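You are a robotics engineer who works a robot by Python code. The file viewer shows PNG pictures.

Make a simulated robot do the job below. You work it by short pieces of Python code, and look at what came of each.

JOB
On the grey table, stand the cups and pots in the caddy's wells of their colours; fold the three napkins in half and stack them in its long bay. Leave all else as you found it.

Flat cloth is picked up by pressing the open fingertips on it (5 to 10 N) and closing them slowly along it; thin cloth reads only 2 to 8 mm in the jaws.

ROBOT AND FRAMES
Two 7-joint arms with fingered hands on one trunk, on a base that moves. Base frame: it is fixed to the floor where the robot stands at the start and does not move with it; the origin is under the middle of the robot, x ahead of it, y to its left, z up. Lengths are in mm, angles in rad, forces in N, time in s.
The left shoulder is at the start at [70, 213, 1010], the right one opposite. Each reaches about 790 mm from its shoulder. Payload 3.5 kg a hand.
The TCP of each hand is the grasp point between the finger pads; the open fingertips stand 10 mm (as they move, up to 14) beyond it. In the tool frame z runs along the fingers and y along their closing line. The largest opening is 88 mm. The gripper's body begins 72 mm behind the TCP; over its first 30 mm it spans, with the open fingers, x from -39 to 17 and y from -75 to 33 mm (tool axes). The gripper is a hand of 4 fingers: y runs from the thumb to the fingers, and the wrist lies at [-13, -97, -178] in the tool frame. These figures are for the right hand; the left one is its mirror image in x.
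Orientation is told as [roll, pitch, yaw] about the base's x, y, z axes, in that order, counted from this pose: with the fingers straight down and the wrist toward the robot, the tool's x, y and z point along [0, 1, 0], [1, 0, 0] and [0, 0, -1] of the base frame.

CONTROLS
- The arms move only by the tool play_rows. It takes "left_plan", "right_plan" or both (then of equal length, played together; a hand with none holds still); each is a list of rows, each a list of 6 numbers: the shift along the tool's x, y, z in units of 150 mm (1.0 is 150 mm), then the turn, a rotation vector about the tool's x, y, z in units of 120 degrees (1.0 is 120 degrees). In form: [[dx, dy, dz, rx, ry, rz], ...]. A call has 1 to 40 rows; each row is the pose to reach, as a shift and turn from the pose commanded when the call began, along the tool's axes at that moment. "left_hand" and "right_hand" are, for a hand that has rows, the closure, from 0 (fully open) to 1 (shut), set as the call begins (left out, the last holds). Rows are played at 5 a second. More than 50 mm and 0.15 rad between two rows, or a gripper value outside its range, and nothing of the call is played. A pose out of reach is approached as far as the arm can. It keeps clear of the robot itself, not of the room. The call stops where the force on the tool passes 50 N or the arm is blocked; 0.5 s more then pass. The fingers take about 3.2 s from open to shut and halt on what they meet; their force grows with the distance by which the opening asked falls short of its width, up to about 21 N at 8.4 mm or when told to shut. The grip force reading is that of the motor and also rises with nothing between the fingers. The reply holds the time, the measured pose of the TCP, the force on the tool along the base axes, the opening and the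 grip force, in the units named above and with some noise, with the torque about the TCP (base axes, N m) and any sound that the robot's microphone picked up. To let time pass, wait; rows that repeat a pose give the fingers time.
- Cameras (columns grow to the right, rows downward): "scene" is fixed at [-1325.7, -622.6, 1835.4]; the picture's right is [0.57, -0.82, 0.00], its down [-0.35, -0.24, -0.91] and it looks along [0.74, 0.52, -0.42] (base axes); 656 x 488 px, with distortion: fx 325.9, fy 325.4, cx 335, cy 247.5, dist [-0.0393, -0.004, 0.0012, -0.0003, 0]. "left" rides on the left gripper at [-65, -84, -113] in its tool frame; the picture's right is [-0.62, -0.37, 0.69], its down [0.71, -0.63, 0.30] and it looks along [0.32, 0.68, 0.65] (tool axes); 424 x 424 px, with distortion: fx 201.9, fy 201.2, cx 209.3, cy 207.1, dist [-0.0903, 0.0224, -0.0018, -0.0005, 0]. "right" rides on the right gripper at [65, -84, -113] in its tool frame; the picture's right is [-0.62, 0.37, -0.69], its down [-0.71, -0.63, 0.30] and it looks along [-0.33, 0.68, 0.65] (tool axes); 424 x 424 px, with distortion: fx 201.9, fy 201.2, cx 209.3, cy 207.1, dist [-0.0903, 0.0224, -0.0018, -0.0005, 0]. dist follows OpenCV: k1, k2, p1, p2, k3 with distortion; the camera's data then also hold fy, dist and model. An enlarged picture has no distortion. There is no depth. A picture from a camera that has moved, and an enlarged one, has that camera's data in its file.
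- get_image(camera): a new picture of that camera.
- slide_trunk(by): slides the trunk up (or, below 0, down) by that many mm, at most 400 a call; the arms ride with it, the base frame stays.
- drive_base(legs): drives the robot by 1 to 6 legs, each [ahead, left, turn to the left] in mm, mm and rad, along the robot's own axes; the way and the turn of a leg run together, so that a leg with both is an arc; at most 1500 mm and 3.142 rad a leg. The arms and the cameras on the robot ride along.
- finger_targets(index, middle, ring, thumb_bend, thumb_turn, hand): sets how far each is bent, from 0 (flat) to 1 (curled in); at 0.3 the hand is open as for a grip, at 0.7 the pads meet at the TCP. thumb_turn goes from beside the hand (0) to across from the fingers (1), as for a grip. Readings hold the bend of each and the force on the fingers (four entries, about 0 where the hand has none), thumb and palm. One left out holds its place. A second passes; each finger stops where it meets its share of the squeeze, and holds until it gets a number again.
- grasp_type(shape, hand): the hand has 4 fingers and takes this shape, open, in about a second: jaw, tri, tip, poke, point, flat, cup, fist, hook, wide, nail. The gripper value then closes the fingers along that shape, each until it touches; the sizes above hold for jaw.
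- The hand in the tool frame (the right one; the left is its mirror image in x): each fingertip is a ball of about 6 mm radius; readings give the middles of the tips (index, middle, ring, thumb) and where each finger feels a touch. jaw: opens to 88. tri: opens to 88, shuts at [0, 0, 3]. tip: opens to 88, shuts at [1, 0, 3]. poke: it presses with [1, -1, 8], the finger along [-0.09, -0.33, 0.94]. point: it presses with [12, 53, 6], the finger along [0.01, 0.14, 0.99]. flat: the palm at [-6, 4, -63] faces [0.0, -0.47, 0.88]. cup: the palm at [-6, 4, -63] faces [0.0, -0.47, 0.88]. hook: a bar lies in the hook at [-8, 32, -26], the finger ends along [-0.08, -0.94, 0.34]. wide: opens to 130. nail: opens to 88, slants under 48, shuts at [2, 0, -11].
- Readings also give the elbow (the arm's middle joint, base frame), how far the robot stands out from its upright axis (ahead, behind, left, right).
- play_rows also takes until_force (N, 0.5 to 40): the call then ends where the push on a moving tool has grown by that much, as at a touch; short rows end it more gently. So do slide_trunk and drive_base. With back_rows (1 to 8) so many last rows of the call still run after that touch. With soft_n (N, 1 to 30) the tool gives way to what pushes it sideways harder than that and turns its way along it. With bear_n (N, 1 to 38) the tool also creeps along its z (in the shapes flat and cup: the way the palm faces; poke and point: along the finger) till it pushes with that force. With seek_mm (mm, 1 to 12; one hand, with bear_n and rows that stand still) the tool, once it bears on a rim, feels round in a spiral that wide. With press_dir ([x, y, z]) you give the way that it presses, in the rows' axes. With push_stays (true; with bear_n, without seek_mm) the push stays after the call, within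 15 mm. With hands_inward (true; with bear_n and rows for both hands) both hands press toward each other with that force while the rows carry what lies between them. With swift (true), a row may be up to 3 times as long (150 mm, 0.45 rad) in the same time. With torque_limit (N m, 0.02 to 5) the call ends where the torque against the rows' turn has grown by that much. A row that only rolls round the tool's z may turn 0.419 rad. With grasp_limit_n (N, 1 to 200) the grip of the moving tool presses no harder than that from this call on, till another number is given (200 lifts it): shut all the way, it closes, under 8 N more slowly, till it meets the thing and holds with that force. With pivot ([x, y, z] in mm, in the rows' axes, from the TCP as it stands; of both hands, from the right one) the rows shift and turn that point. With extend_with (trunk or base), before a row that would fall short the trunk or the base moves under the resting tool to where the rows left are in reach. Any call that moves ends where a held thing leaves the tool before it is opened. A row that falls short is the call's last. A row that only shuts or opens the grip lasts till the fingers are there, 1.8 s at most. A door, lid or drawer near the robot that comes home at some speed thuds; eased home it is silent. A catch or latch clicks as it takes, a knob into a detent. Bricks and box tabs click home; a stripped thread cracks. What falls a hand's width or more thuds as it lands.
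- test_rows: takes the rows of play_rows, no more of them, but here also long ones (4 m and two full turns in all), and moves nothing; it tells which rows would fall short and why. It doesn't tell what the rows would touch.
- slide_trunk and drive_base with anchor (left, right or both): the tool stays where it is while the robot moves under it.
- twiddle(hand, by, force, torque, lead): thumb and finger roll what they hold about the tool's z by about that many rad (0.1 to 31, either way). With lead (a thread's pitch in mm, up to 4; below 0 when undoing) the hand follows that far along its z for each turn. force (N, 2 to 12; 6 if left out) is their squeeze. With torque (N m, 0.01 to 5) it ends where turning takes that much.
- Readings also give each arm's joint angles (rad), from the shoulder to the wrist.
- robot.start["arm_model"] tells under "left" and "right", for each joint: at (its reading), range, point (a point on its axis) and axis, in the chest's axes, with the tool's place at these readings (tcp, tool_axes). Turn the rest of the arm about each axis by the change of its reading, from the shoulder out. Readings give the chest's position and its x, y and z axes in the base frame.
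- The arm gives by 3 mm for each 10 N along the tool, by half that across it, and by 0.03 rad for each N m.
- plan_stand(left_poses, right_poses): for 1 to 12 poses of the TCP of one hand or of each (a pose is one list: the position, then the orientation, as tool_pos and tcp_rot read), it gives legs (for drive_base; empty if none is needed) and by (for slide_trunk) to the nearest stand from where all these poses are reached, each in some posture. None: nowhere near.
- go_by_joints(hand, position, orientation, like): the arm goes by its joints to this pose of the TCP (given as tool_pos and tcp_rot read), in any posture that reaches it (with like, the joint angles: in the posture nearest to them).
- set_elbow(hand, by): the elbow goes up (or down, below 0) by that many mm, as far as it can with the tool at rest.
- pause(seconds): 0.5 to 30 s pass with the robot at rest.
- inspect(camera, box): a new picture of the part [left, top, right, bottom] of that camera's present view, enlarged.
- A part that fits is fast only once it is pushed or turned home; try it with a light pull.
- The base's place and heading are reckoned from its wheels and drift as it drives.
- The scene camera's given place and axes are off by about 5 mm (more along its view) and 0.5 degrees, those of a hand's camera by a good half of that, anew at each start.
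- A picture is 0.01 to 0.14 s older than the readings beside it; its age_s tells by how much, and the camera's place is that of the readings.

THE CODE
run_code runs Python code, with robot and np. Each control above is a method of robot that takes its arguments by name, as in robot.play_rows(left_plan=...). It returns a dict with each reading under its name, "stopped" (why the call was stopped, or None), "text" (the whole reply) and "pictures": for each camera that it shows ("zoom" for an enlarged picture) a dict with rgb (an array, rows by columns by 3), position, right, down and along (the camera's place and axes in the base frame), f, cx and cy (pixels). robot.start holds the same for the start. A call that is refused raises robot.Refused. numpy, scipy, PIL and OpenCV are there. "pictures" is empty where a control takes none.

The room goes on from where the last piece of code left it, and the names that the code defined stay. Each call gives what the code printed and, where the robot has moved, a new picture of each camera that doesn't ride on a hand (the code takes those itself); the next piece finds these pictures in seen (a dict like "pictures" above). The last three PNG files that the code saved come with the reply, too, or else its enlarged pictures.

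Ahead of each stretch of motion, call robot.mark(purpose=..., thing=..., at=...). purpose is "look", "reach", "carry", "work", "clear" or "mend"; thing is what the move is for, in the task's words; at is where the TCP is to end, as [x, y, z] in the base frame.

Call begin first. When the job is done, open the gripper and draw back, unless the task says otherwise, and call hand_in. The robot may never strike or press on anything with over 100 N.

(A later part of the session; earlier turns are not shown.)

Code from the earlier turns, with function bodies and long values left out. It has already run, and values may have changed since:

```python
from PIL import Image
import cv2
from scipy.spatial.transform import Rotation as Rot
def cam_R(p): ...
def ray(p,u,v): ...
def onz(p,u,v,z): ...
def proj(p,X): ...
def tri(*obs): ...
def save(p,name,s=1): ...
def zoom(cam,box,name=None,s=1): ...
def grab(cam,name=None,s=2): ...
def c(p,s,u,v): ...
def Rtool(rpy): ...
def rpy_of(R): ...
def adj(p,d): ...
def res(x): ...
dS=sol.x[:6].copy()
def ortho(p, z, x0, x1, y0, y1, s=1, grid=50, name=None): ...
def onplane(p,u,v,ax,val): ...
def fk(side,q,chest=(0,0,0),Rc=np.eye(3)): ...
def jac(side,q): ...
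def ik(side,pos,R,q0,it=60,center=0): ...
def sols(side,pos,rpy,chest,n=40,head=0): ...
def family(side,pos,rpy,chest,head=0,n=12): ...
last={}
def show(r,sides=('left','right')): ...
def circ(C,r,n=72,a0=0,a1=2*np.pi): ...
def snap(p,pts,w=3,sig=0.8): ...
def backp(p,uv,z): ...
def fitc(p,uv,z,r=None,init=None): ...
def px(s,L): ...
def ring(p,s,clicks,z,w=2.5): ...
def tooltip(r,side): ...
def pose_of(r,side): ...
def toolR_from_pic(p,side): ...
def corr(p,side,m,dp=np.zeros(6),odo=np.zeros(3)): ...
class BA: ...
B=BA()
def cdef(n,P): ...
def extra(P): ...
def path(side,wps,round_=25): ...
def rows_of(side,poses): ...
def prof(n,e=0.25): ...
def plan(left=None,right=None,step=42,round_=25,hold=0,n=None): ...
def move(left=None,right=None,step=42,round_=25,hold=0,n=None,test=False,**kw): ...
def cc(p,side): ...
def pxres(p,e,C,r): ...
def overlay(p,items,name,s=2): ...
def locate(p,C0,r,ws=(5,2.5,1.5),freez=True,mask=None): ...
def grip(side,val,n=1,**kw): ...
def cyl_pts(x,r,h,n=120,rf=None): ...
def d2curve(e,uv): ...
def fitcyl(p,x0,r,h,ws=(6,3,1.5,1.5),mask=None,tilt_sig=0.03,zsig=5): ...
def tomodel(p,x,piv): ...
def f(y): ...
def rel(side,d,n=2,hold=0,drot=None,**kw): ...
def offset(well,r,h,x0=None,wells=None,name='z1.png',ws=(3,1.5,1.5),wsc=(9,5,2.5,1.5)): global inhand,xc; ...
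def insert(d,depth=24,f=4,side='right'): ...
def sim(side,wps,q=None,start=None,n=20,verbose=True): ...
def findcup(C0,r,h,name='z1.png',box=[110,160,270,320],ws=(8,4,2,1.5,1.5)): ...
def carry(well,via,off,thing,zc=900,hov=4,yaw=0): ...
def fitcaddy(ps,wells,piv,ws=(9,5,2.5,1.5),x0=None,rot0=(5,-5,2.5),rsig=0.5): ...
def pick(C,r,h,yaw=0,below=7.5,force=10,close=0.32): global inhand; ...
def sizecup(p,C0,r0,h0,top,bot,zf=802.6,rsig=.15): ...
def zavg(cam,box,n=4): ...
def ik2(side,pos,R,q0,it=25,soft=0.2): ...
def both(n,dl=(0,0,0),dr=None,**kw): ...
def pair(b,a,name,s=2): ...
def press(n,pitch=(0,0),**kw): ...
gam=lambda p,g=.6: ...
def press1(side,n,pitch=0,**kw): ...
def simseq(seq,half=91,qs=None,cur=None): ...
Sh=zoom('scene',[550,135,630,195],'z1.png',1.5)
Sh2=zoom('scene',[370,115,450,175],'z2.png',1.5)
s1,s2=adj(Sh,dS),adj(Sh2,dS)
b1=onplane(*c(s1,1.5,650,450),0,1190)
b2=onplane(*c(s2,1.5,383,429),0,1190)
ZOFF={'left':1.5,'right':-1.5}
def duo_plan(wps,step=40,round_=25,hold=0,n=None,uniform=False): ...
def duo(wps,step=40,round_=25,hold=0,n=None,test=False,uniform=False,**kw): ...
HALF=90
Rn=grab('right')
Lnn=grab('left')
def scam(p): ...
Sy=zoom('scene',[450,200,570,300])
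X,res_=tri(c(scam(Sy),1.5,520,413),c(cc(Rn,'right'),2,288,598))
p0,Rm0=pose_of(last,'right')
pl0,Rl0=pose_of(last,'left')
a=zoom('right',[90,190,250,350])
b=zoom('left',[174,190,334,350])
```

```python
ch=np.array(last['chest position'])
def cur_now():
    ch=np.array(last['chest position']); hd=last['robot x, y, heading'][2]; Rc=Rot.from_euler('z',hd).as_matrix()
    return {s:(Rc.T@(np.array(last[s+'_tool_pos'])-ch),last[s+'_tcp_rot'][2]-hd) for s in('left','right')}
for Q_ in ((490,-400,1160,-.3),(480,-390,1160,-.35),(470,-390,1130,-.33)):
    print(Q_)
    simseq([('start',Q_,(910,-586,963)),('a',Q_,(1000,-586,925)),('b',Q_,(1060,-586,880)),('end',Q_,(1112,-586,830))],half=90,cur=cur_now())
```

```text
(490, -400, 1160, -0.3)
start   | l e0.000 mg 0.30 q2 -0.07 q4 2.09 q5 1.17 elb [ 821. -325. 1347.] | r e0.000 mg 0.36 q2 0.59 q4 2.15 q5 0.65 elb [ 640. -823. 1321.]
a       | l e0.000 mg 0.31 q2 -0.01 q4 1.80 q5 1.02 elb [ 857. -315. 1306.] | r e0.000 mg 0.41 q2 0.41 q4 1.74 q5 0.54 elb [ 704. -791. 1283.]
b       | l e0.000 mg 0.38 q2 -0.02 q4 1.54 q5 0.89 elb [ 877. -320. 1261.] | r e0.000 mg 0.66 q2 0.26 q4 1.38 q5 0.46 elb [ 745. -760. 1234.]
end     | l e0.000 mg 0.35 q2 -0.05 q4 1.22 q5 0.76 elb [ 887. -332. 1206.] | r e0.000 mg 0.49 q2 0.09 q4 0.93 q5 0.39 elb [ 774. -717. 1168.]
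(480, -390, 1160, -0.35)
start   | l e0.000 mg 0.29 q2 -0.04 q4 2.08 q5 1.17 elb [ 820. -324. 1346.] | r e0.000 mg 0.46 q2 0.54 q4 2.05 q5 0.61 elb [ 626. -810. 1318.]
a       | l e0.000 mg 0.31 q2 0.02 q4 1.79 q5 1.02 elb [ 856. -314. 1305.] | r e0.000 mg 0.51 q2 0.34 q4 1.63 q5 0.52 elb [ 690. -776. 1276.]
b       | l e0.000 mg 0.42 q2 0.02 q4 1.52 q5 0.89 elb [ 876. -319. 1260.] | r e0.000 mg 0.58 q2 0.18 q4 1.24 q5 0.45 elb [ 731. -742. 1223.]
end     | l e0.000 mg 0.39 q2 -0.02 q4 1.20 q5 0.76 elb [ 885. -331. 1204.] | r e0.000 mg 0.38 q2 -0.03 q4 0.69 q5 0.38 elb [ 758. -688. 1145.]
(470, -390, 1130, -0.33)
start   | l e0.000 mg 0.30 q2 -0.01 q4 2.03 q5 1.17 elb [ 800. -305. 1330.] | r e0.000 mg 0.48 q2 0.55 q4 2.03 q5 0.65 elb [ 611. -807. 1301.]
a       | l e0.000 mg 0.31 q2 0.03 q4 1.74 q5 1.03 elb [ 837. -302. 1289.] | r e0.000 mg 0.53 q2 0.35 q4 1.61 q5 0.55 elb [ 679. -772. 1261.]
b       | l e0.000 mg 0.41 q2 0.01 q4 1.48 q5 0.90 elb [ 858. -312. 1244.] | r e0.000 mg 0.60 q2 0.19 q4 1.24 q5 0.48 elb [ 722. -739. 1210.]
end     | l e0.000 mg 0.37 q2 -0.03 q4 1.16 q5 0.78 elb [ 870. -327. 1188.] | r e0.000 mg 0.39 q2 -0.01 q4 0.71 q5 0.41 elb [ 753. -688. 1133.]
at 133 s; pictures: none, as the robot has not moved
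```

```python
def swivel(side,steps):
    ch=np.array(last['chest position']); Rc=np.array(last['chest axes']).T; q=np.array(last[side+'_joint angles']); P_,R_,_,_=jac(side,q); out=[]
    for k in range(abs(steps)):
        nv=np.linalg.svd(jac(side,q)[2])[2][-1]; nv*=np.sign(nv[2])*np.sign(steps)
        q,e,pts,mg=ik(side,P_,R_,q+nv*.1,8); out.append((q.copy(),Rc@pts[3]+ch))
    return out
sw_=swivel('right',-12)
for q,e in sw_: print(q,e.round(1))
for i in (4,6):
    Q_=(490,-400,1160,-.3); print(i)
    simseq([('start',Q_,(910,-586,963)),('a',Q_,(1000,-586,925)),('end',Q_,(1112,-586,830))],half=90,cur=cur_now(),qs={'left':np.array(last['left_joint angles']),'right':sw_[i][0].copy()})
```

```text
[ 2.17  0.3   0.71  1.61  0.54  0.   -0.52] [ 580.4 -655.9 1373.7]
[ 2.2   0.27  0.65  1.61  0.48 -0.01 -0.48] [ 578.4 -647.9 1380.7]
[ 2.22  0.23  0.59  1.62  0.43 -0.02 -0.45] [ 576.2 -639.4 1387.2]
[ 2.25  0.2   0.54  1.62  0.37 -0.04 -0.41] [ 574.1 -630.4 1393.1]
[ 2.27  0.16  0.48  1.62  0.31 -0.05 -0.37] [ 571.9 -621.  1398.5]
[ 2.29  0.12  0.42  1.63  0.26 -0.05 -0.33] [ 569.8 -611.1 1403.1]
[ 2.3   0.08  0.37  1.63  0.2  -0.06 -0.29] [ 567.6 -600.9 1407.1]
[ 2.32  0.04  0.31  1.63  0.14 -0.07 -0.25] [ 565.5 -590.4 1410.3]
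[ 2.33 -0.    0.26  1.63  0.08 -0.07 -0.21] [ 563.5 -579.6 1412.8]
[ 2.34 -0.04  0.2   1.63  0.02 -0.07 -0.17] [ 561.5 -568.6 1414.5]
[ 2.35 -0.09  0.15  1.63 -0.04 -0.07 -0.13] [ 559.6 -557.6 1415.4]
[ 2.35 -0.13  0.1   1.63 -0.1  -0.07 -0.09] [ 557.8 -546.4 1415.4]
4
start   | l e0.000 mg 0.30 q2 -0.07 q4 2.09 q5 1.17 elb [ 821. -325. 1347.] | r e0.000 mg 0.35 q2 0.35 q4 2.16 q5 0.32 elb [ 647. -765. 1370.]
a       | l e0.000 mg 0.31 q2 -0.01 q4 1.80 q5 1.02 elb [ 857. -315. 1306.] | r e0.000 mg 0.40 q2 0.22 q4 1.76 q5 0.27 elb [ 712. -744. 1319.]
end     | l e0.000 mg 0.35 q2 -0.05 q4 1.22 q5 0.76 elb [ 887. -332. 1206.] | r e0.000 mg 0.40 q2 0.00 q4 0.96 q5 0.21 elb [ 779. -698. 1183.]
6
start   | l e0.000 mg 0.30 q2 -0.07 q4 2.09 q5 1.17 elb [ 821. -325. 1347.] | r e0.000 mg 0.35 q2 0.24 q4 2.16 q5 0.18 elb [ 652. -736. 1383.]
a       | l e0.000 mg 0.31 q2 -0.01 q4 1.80 q5 1.02 elb [ 857. -315. 1306.] | r e0.000 mg 0.40 q2 0.13 q4 1.76 q5 0.16 elb [ 716. -722. 1328.]
end     | l e0.000 mg 0.35 q2 -0.05 q4 1.22 q5 0.76 elb [ 887. -332. 1206.] | r e0.000 mg 0.36 q2 -0.04 q4 0.97 q5 0.13 elb [ 781. -689. 1187.]
at 133 s; pictures: none, as the robot has not moved
```

```python
robot.mark(purpose='carry',thing='folded red napkin to the long bay',at=[1112,-586,830])
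show(robot.set_elbow(hand='right',by=33))
show(robot.drive_base(legs=[[105,-15,-0.3]]))
Rn=grab('right'); Lnn=grab('left'); pair(gam(Lnn,.8),gam(Rn,.8),'z1.png')
```

```text
t 133.6 stopped: None base [256.6, -377.8, 0.0] chest [261.0, -376.5, 1229.1]
  left [805.7, -298.3, 1034.2] [0.005, 0.003, 0.298] F [0.1, -0.2, -0.1] gap 6.0 gf 20.8 ff [0.0, 0.1, 0.0, 0.0, 0.0, 0.0] 
     q [2.227, 0.063, 0.819, 1.735, 1.004, 0.068, 0.309] elb [573.0, -166.0, 1393.9]
  right [857.9, -470.1, 1032.5] [0.0, 0.001, 0.3] F [0.0, 0.1, 0.2] gap 0.0 gf 20.7 ff [0.0, 0.0, 0.0, 0.0, 0.0, 0.0] 
     q [2.251, 0.188, 0.527, 1.621, 0.36, -0.04, -0.4] elb [570.1, -629.8, 1394.1]
t 135.5 stopped: None base [360.7, -409.4, -0.292] chest [363.1, -407.8, 1229.2]
  left [906.5, -488.6, 1034.1] [0.007, 0.003, 0.009] F [-0.8, -0.4, 0.0] gap 6.0 gf 21.0 ff [0.0, 0.1, 0.1, 0.0, 0.0, 0.1] 
     q [2.229, 0.065, 0.819, 1.738, 1.005, 0.068, 0.311] elb [720.7, -294.2, 1394.0]
  right [907.6, -669.2, 1032.1] [0.002, 0.002, 0.011] F [1.0, 0.6, 0.7] gap 0.0 gf 20.9 ff [0.1, 0.0, 0.1, 0.1, 0.0, 0.0] 
     q [2.251, 0.192, 0.529, 1.623, 0.361, -0.038, -0.403] elb [584.8, -739.0, 1394.0]
at 136 s; pictures: scene, z1.png
```

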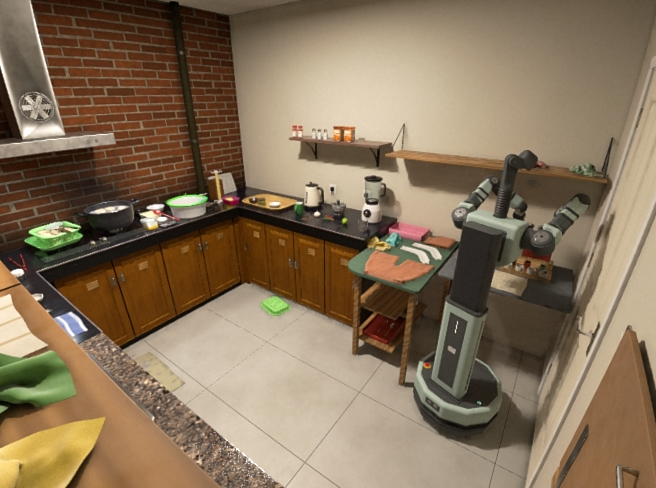

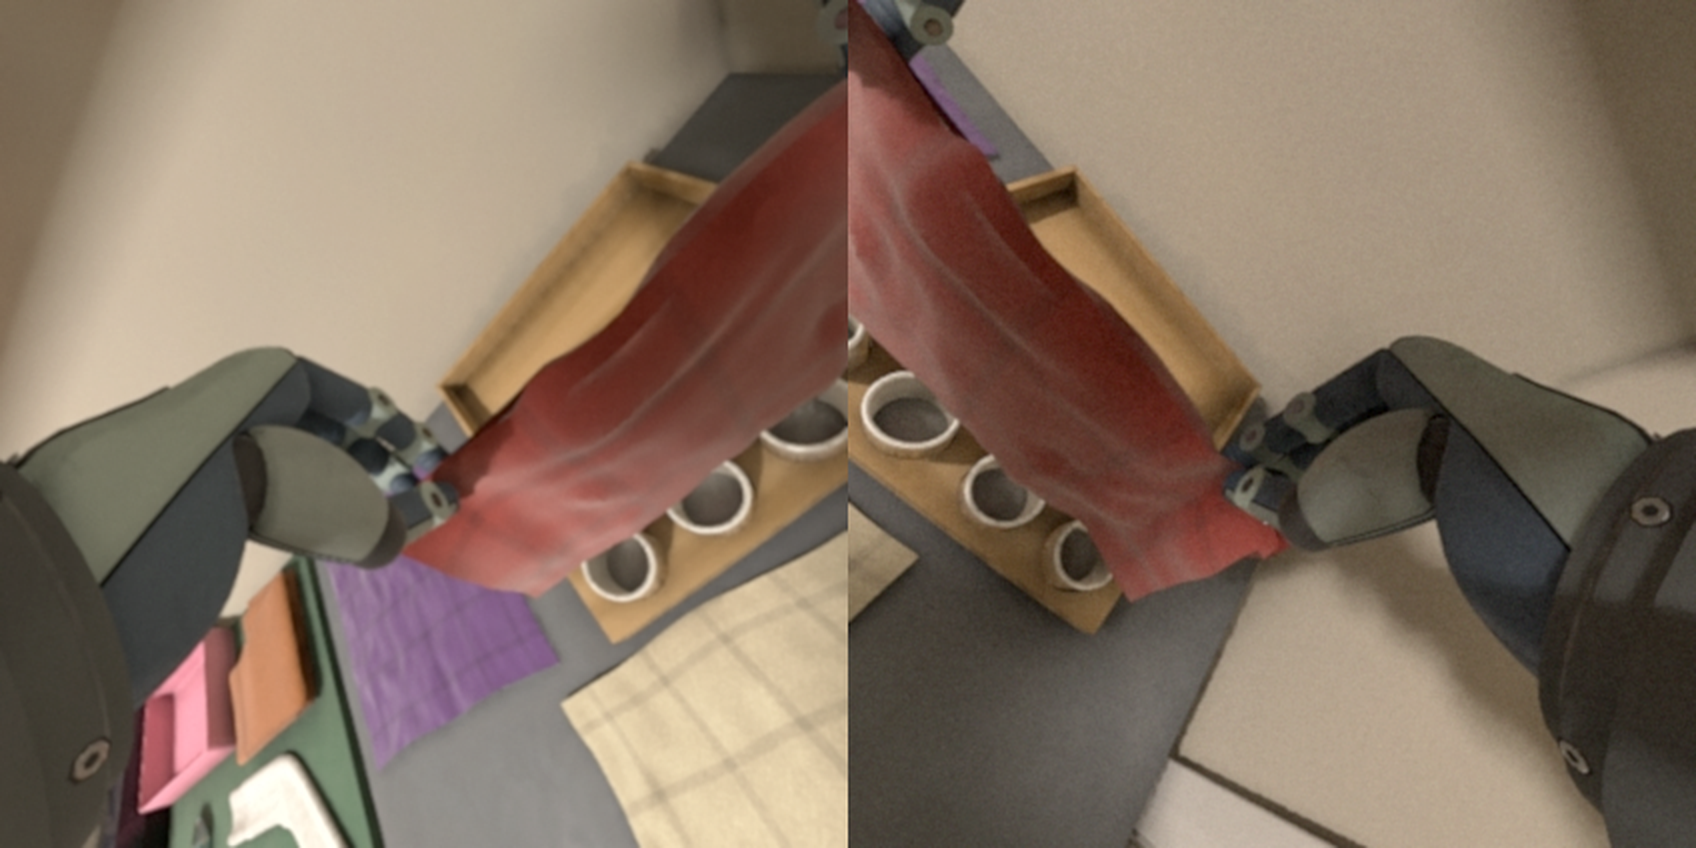

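```python
show(robot.drive_base(legs=[[120,48,0]],anchor='both'))
print('spacing',np.linalg.norm(np.array(last['left_tool_pos'])-last['right_tool_pos']))
if last['left_gripper_force']>10 and last['right_gripper_force']>10:
    show(robot.slide_trunk(by=-62))
Rn=grab('right'); Lnn=grab('left'); pair(gam(Lnn,.8),gam(Rn,.8),'z1.png')
Sy=zoom('scene',[490,225,580,293],'z2.png',1.5)
```

```text
t 139.7 stopped: None base [481.4, -391.1, -0.285] chest [485.5, -392.9, 1229.1]
  left [901.9, -482.9, 1034.8] [0.007, 0.003, 0.014] F [0.1, -0.3, -0.1] gap 6.0 gf 20.6 ff [0.0, 0.0, 0.0, 0.0, 0.1, 0.0] 
     q [2.346, -0.082, 1.018, 2.112, 1.161, 0.049, 0.791] elb [804.9, -315.0, 1423.0]
  right [903.9, -663.6, 1032.3] [0.002, 0.002, 0.014] F [0.3, 0.2, 0.1] gap 0.0 gf 20.7 ff [0.0, 0.1, 0.0, 0.0, 0.0, 0.0] 
     q [2.501, 0.394, 0.438, 2.187, 0.372, 0.229, -0.375] elb [638.7, -765.2, 1435.9]
spacing 180.72835970040788
t 141.2 stopped: None base [481.2, -391.2, -0.285] chest [483.7, -392.6, 1167.3]
  left [900.9, -482.8, 973.9] [0.007, 0.002, 0.014] F [-0.4, -0.5, 0.0] gap 6.0 gf 21.1 ff [0.1, 0.1, 0.1, 0.0, 0.1, 0.0] 
     q [2.346, -0.08, 1.019, 2.11, 1.161, 0.049, 0.787] elb [805.1, -313.9, 1361.1]
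  right [902.7, -662.8, 971.1] [0.002, 0.0, 0.014] F [-0.2, 0.4, 0.3] gap 0.0 gf 21.2 ff [0.1, 0.0, 0.0, 0.0, 0.0, 0.0] 
     q [2.501, 0.393, 0.438, 2.185, 0.37, 0.225, -0.375] elb [638.9, -765.0, 1373.9]
at 142 s; pictures: scene, z1.png, z2.png
```

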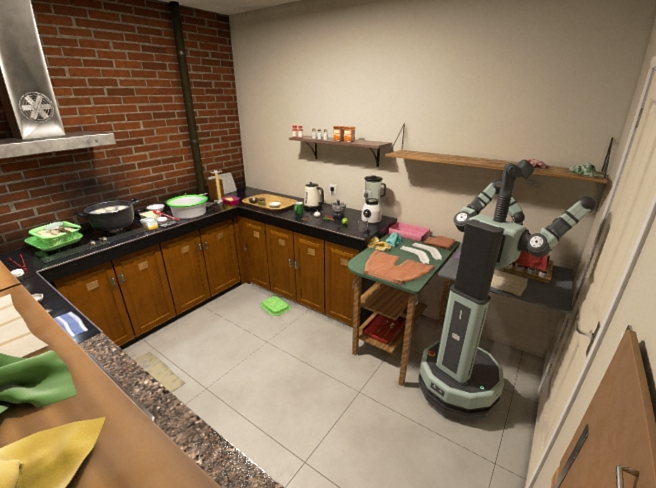

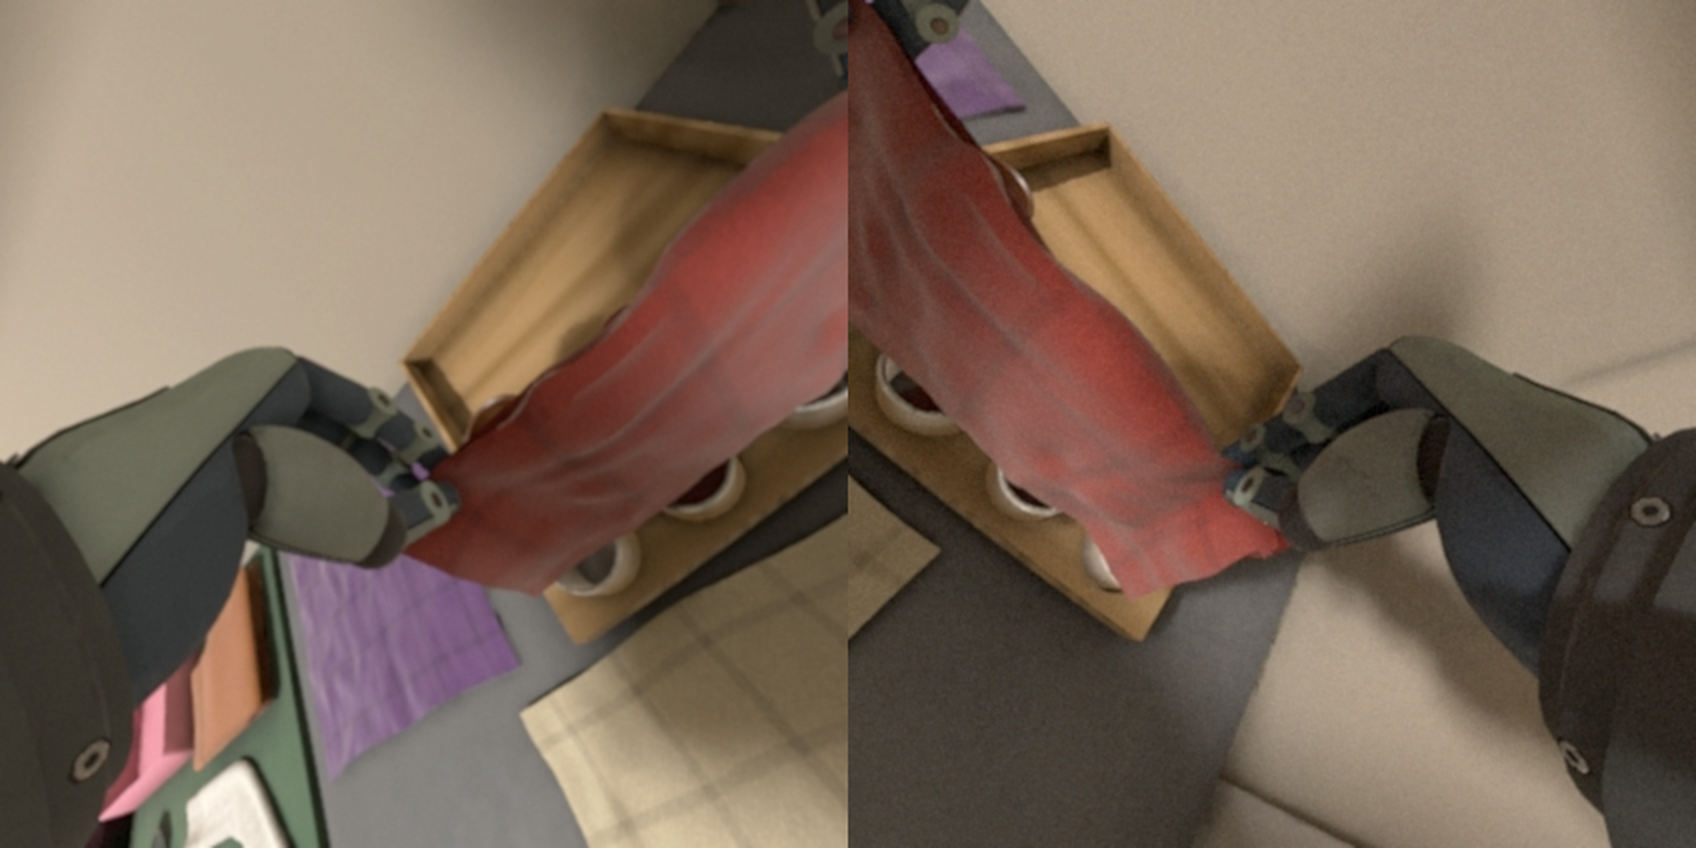

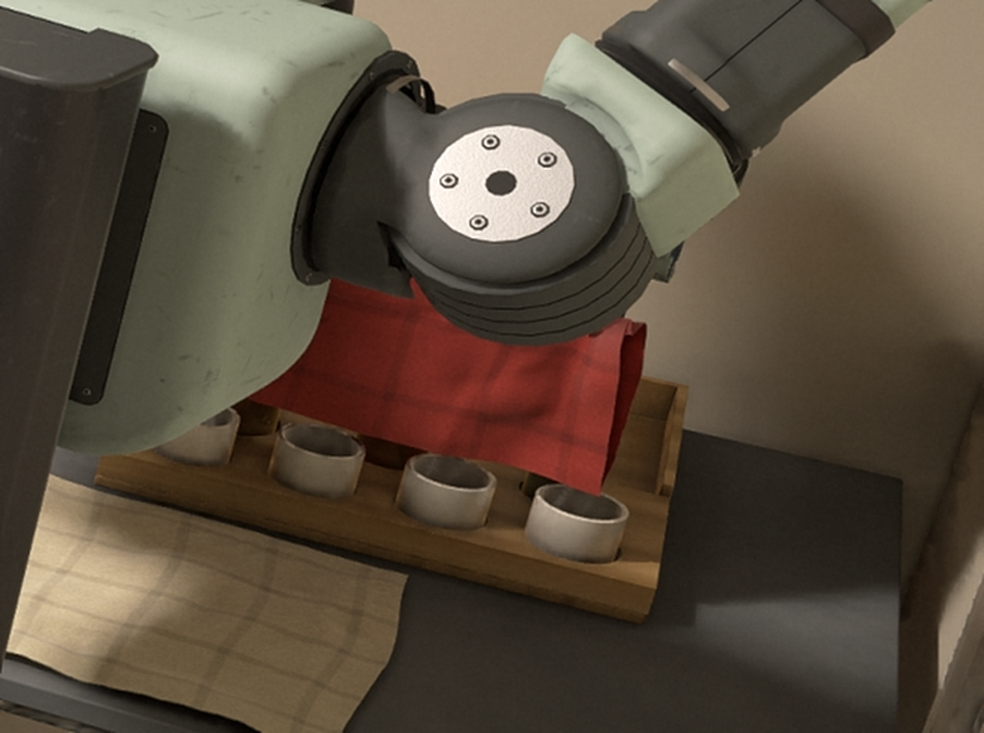

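```python
BL,BR=B.P['pcadBLt'],B.P['pcadBRt']; print(BL,BR)
lc,rc=cc(Lnn,'left'),cc(Rn,'right')
print('L',onz(*c(lc,2,402,361),836),onz(*c(lc,2,604,109),836)); print('R',onz(*c(rc,2,262,122),834),onz(*c(rc,2,453,369),834))
print(tri(c(lc,2,402,361),c(rc,2,262,122)),tri(c(lc,2,604,109),c(rc,2,453,369)))
a1=ortho(gam(rc),826,820,1200,-790,-390,2,50); a2=ortho(gam(lc),828,820,1200,-790,-390,2,50)
Image.fromarray(np.hstack([a2,a1])).save('z1.png')
Sx=zoom('scene',[530,248,560,276],'z2.png',1.5)
print('corner',tri(c(scam(Sy),1.5,600,494),c(rc,2,280,598)))
```

```text
[1160.58 -436.85  834.07] [1163.06 -733.71  834.06]
L [1152.39 -435.04  836.  ] [1158.37 -726.73  836.  ]
R [1167.79 -427.71  834.  ] [1161.76 -725.1   834.  ]
(array([1132.46, -443.38,  855.03]), [3.4, 3.4]) (array([1141.33, -717.78,  848.64]), [0.1, 0.1])
corner (array([ 868.71, -693.35,  871.92]), [4.2, 4.2])
at 142 s; pictures: z1.png, z2.png
```

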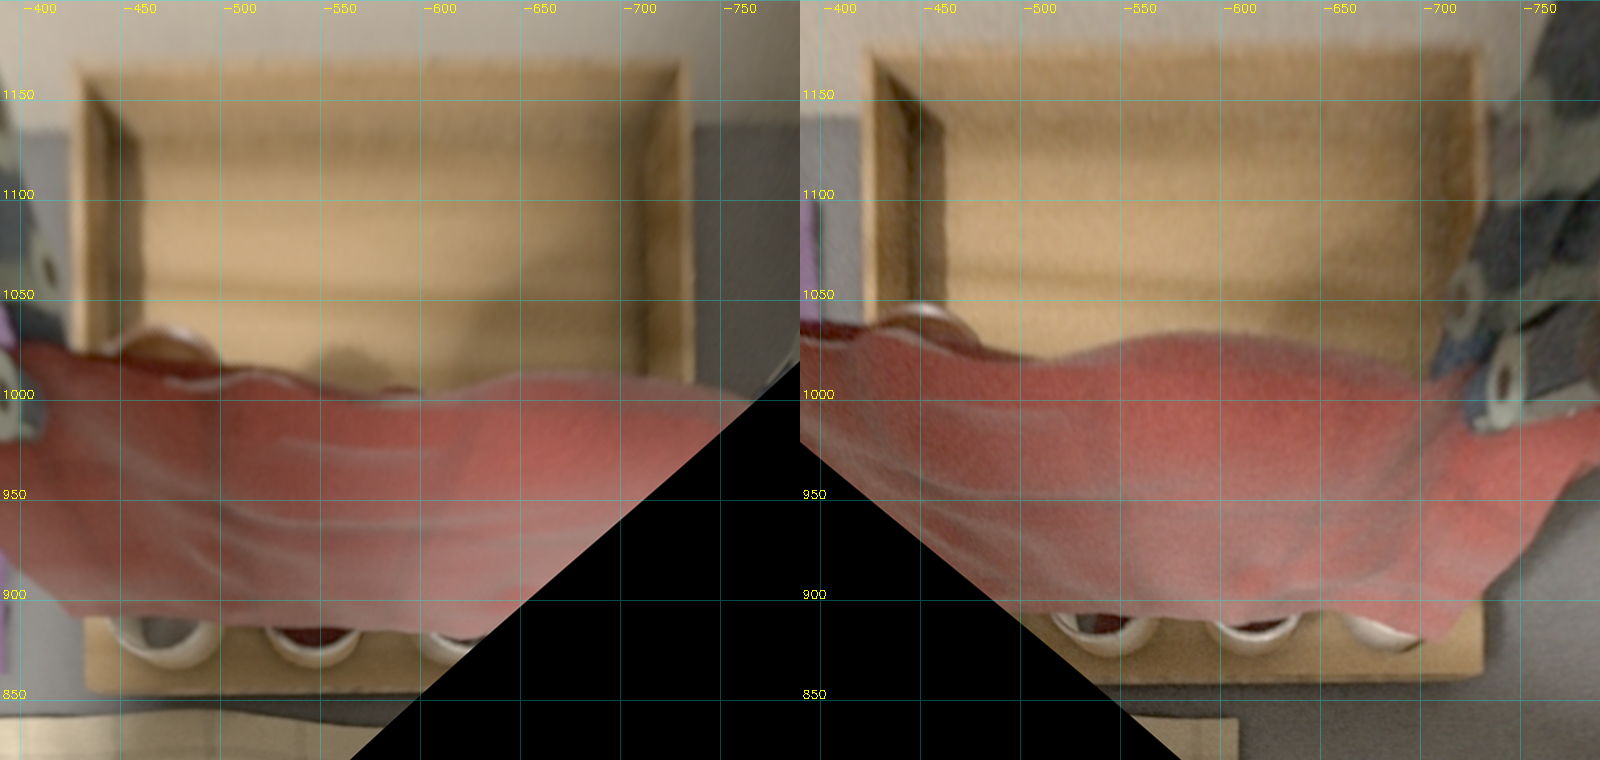

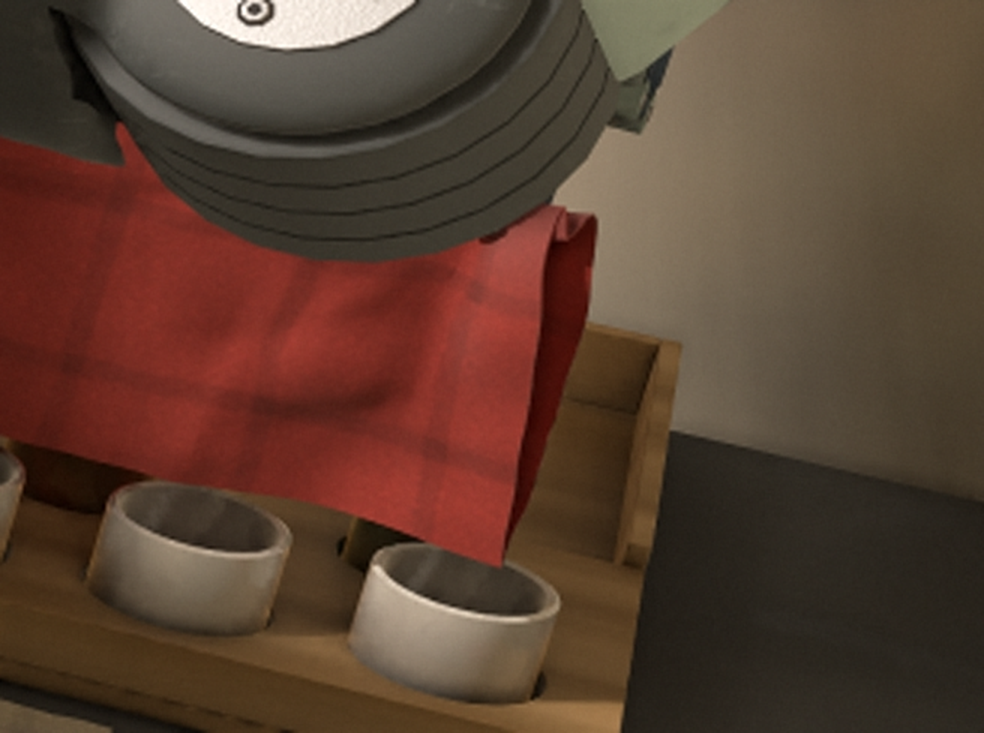

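```python
YB=-579
r=duo([((940,YB,948),0.004,HALF),((1000,YB,923),0.004,HALF),((1060,YB,882),0.004,HALF)],step=18,round_=20,hold=1)
Rn=grab('right'); Lnn=grab('left'); pair(gam(Lnn,.8),gam(Rn,.8),'z1.png')
Sy=zoom('scene',[495,235,575,295],'z2.png',1.5)
```

```text
t 145.6 stopped: None base [481.2, -391.2, -0.285] chest [485.7, -392.8, 1167.2]
  left [1059.9, -489.2, 882.4] [-0.002, 0.0, 0.005] F [-0.3, -0.5, 0.1] gap 6.0 gf 20.9 ff [0.0, 0.0, 0.0, 0.1, 0.0, 0.1] 
     q [1.997, -0.054, 0.67, 1.51, 0.848, 0.15, 0.278] elb [864.1, -316.9, 1268.1]
  right [1062.0, -669.7, 880.5] [-0.003, 0.0, 0.005] F [0.0, 0.1, 0.1] gap 0.0 gf 21.3 ff [0.0, 0.0, 0.1, 0.0, 0.0, 0.0] 
     q [1.981, 0.134, 0.461, 1.384, 0.255, 0.01, -0.457] elb [749.9, -719.2, 1261.0]
   spacing 180.5
at 146 s; pictures: scene, z1.png, z2.png
```

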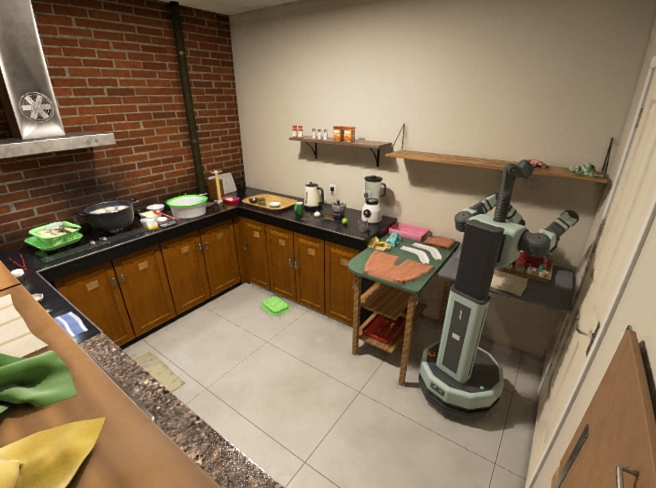

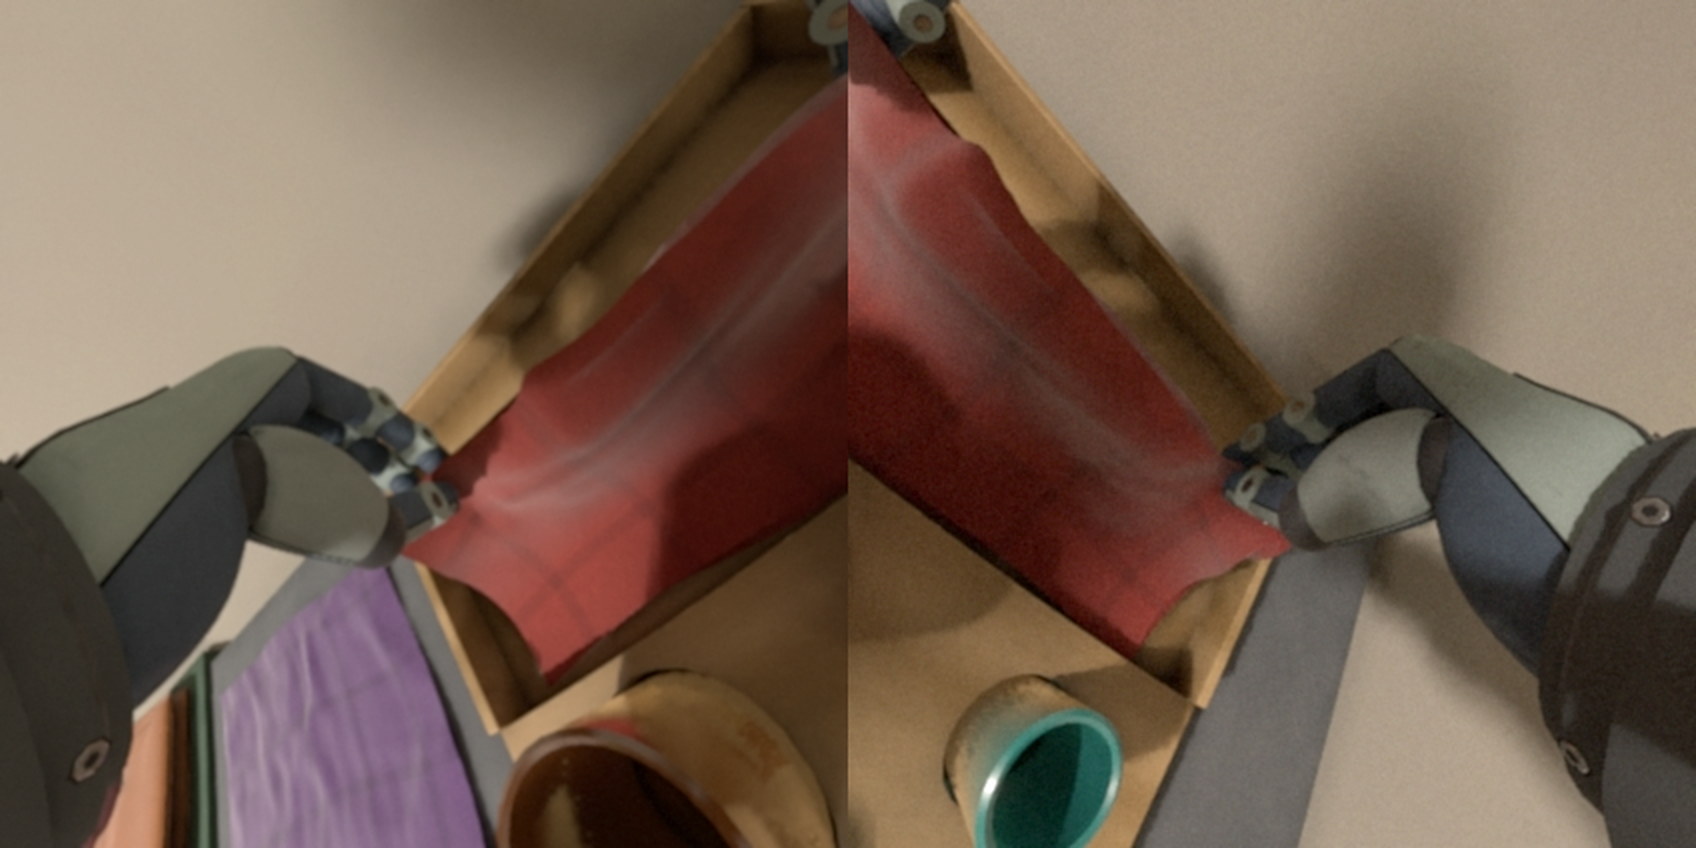

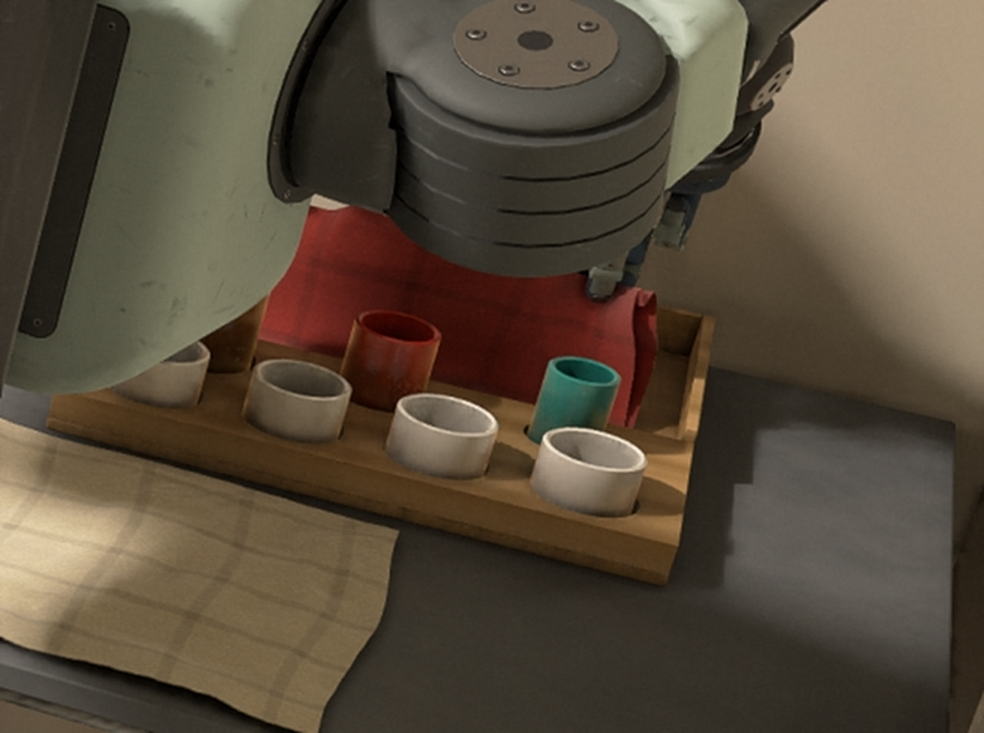

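```python
def bayview(name,zl=812,zr=811,g=.7):
    global Rn,Lnn
    Rn=grab('right'); Lnn=grab('left'); lc,rc=cc(Lnn,'left'),cc(Rn,'right')
    a1=ortho(gam(rc,g),zr,950,1200,-760,-400,2.3,25); a2=ortho(gam(lc,g),zl,950,1200,-760,-400,2.3,25)
    im=np.hstack([a2,a1])
    if name: Image.fromarray(im).save(name)
    return im
i1=bayview(None); i2=bayview(None,835.5,834.5); Image.fromarray(np.vstack([i1,i2])).save('z1.png')
a=zoom('right',[70,230,230,390]); b=zoom('left',[194,230,354,390]); pair(gam(b),gam(a),'z2.png')
```

```text
at 146 s; pictures: z1.png, z2.png
```

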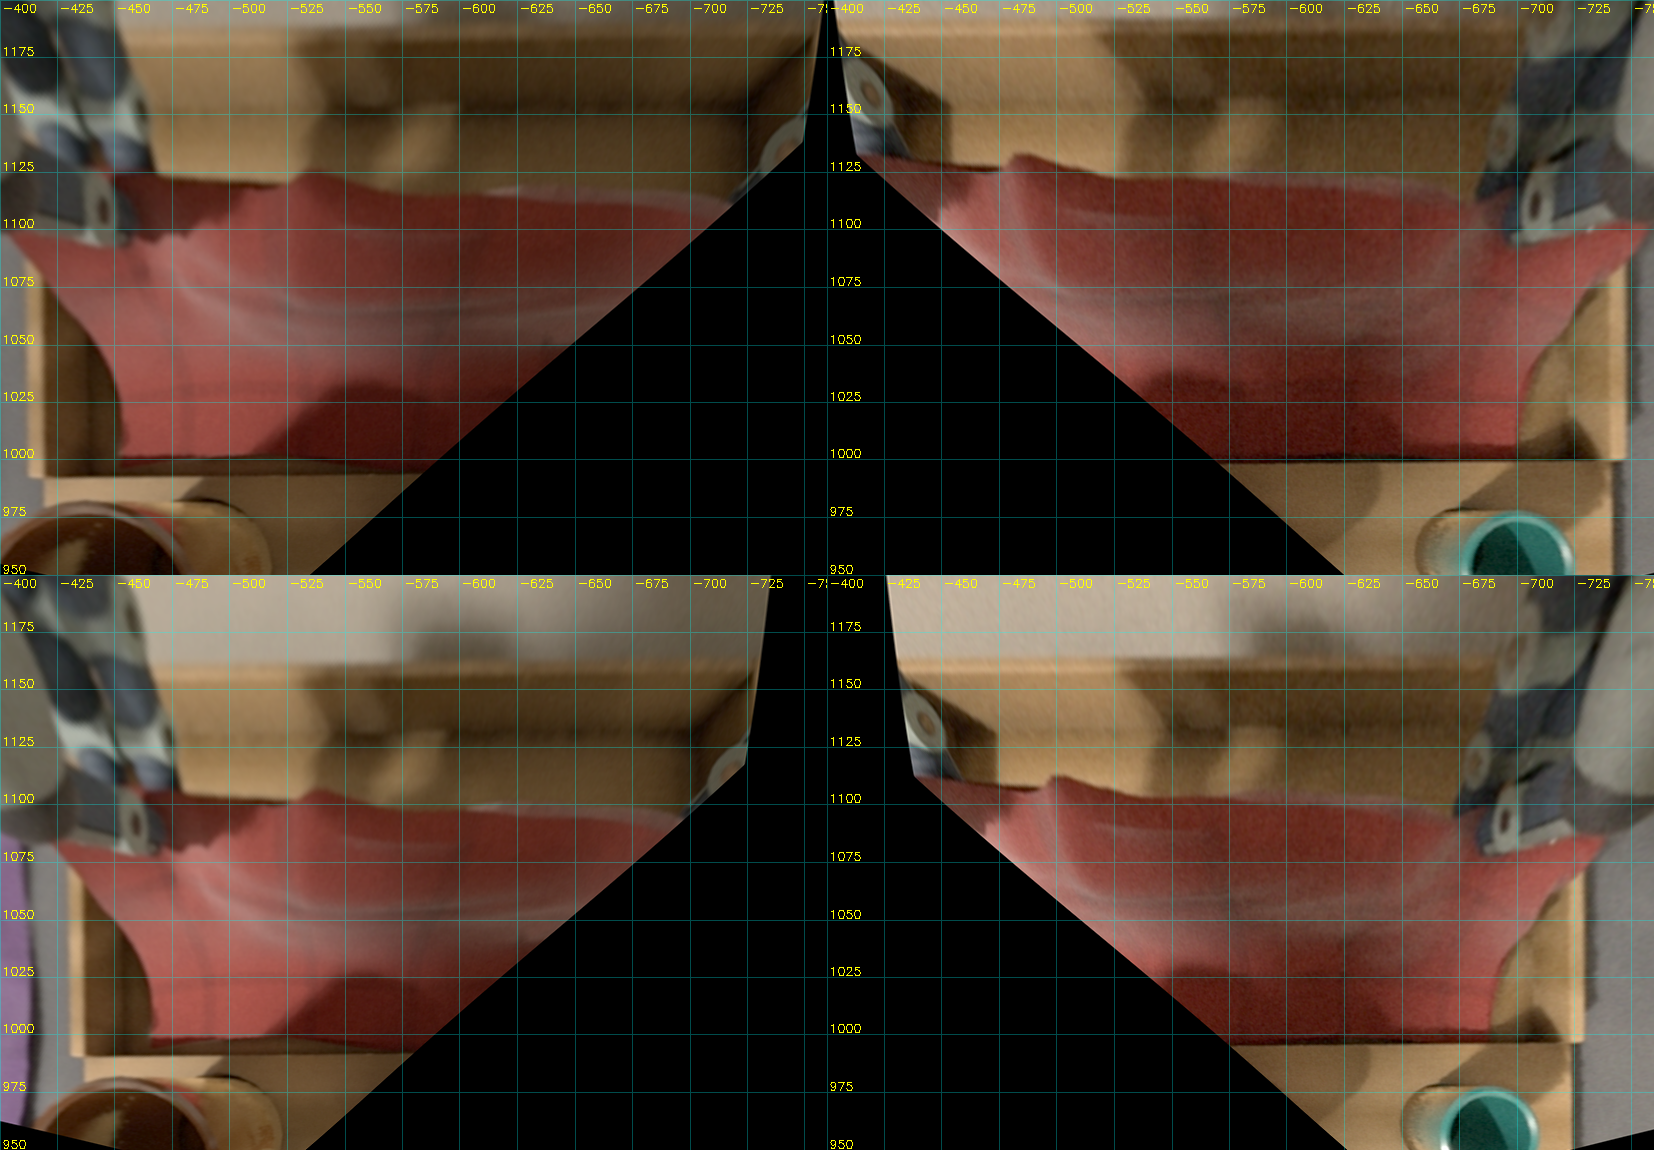

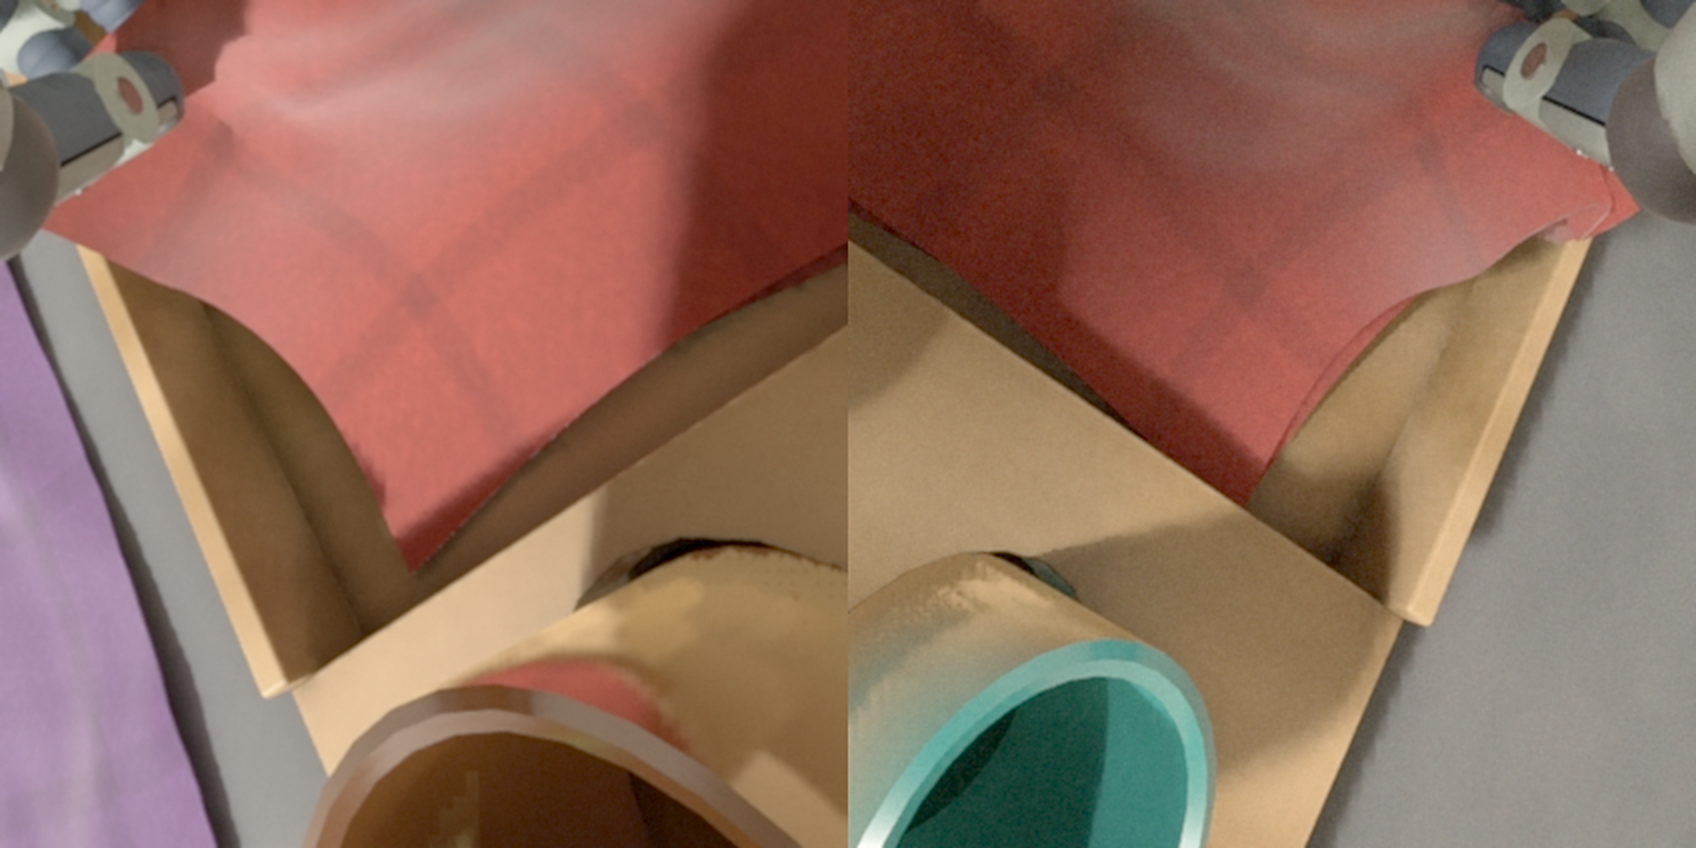

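```python
r=duo([((1095,-580,850),0.002,HALF),((1114,-580,829),0.002,HALF)],step=13,round_=12,hold=1)
bayview('z1.png'); pair(gam(Lnn,.8),gam(Rn,.8),'z2.png')
```

```text
t 147.7 stopped: None base [481.2, -391.2, -0.285] chest [486.0, -392.7, 1167.2]
  left [1114.0, -490.2, 830.4] [-0.002, 0.002, 0.005] F [-0.2, -0.1, 0.0] gap 6.0 gf 20.6 ff [0.0, 0.0, 0.1, 0.0, 0.1, 0.0] 
     q [1.792, -0.096, 0.564, 1.164, 0.721, 0.084, 0.126] elb [875.0, -330.2, 1208.0]
  right [1114.1, -669.3, 827.3] [0.0, 0.002, 0.002] F [0.2, 0.3, 0.6] gap 0.0 gf 21.0 ff [0.1, 0.1, 0.0, 0.0, 0.0, 0.0] 
     q [1.703, 0.01, 0.44, 0.918, 0.215, -0.15, -0.482] elb [775.1, -689.0, 1179.9]
   spacing 179.1
at 148 s; pictures: scene, z1.png, z2.png
```

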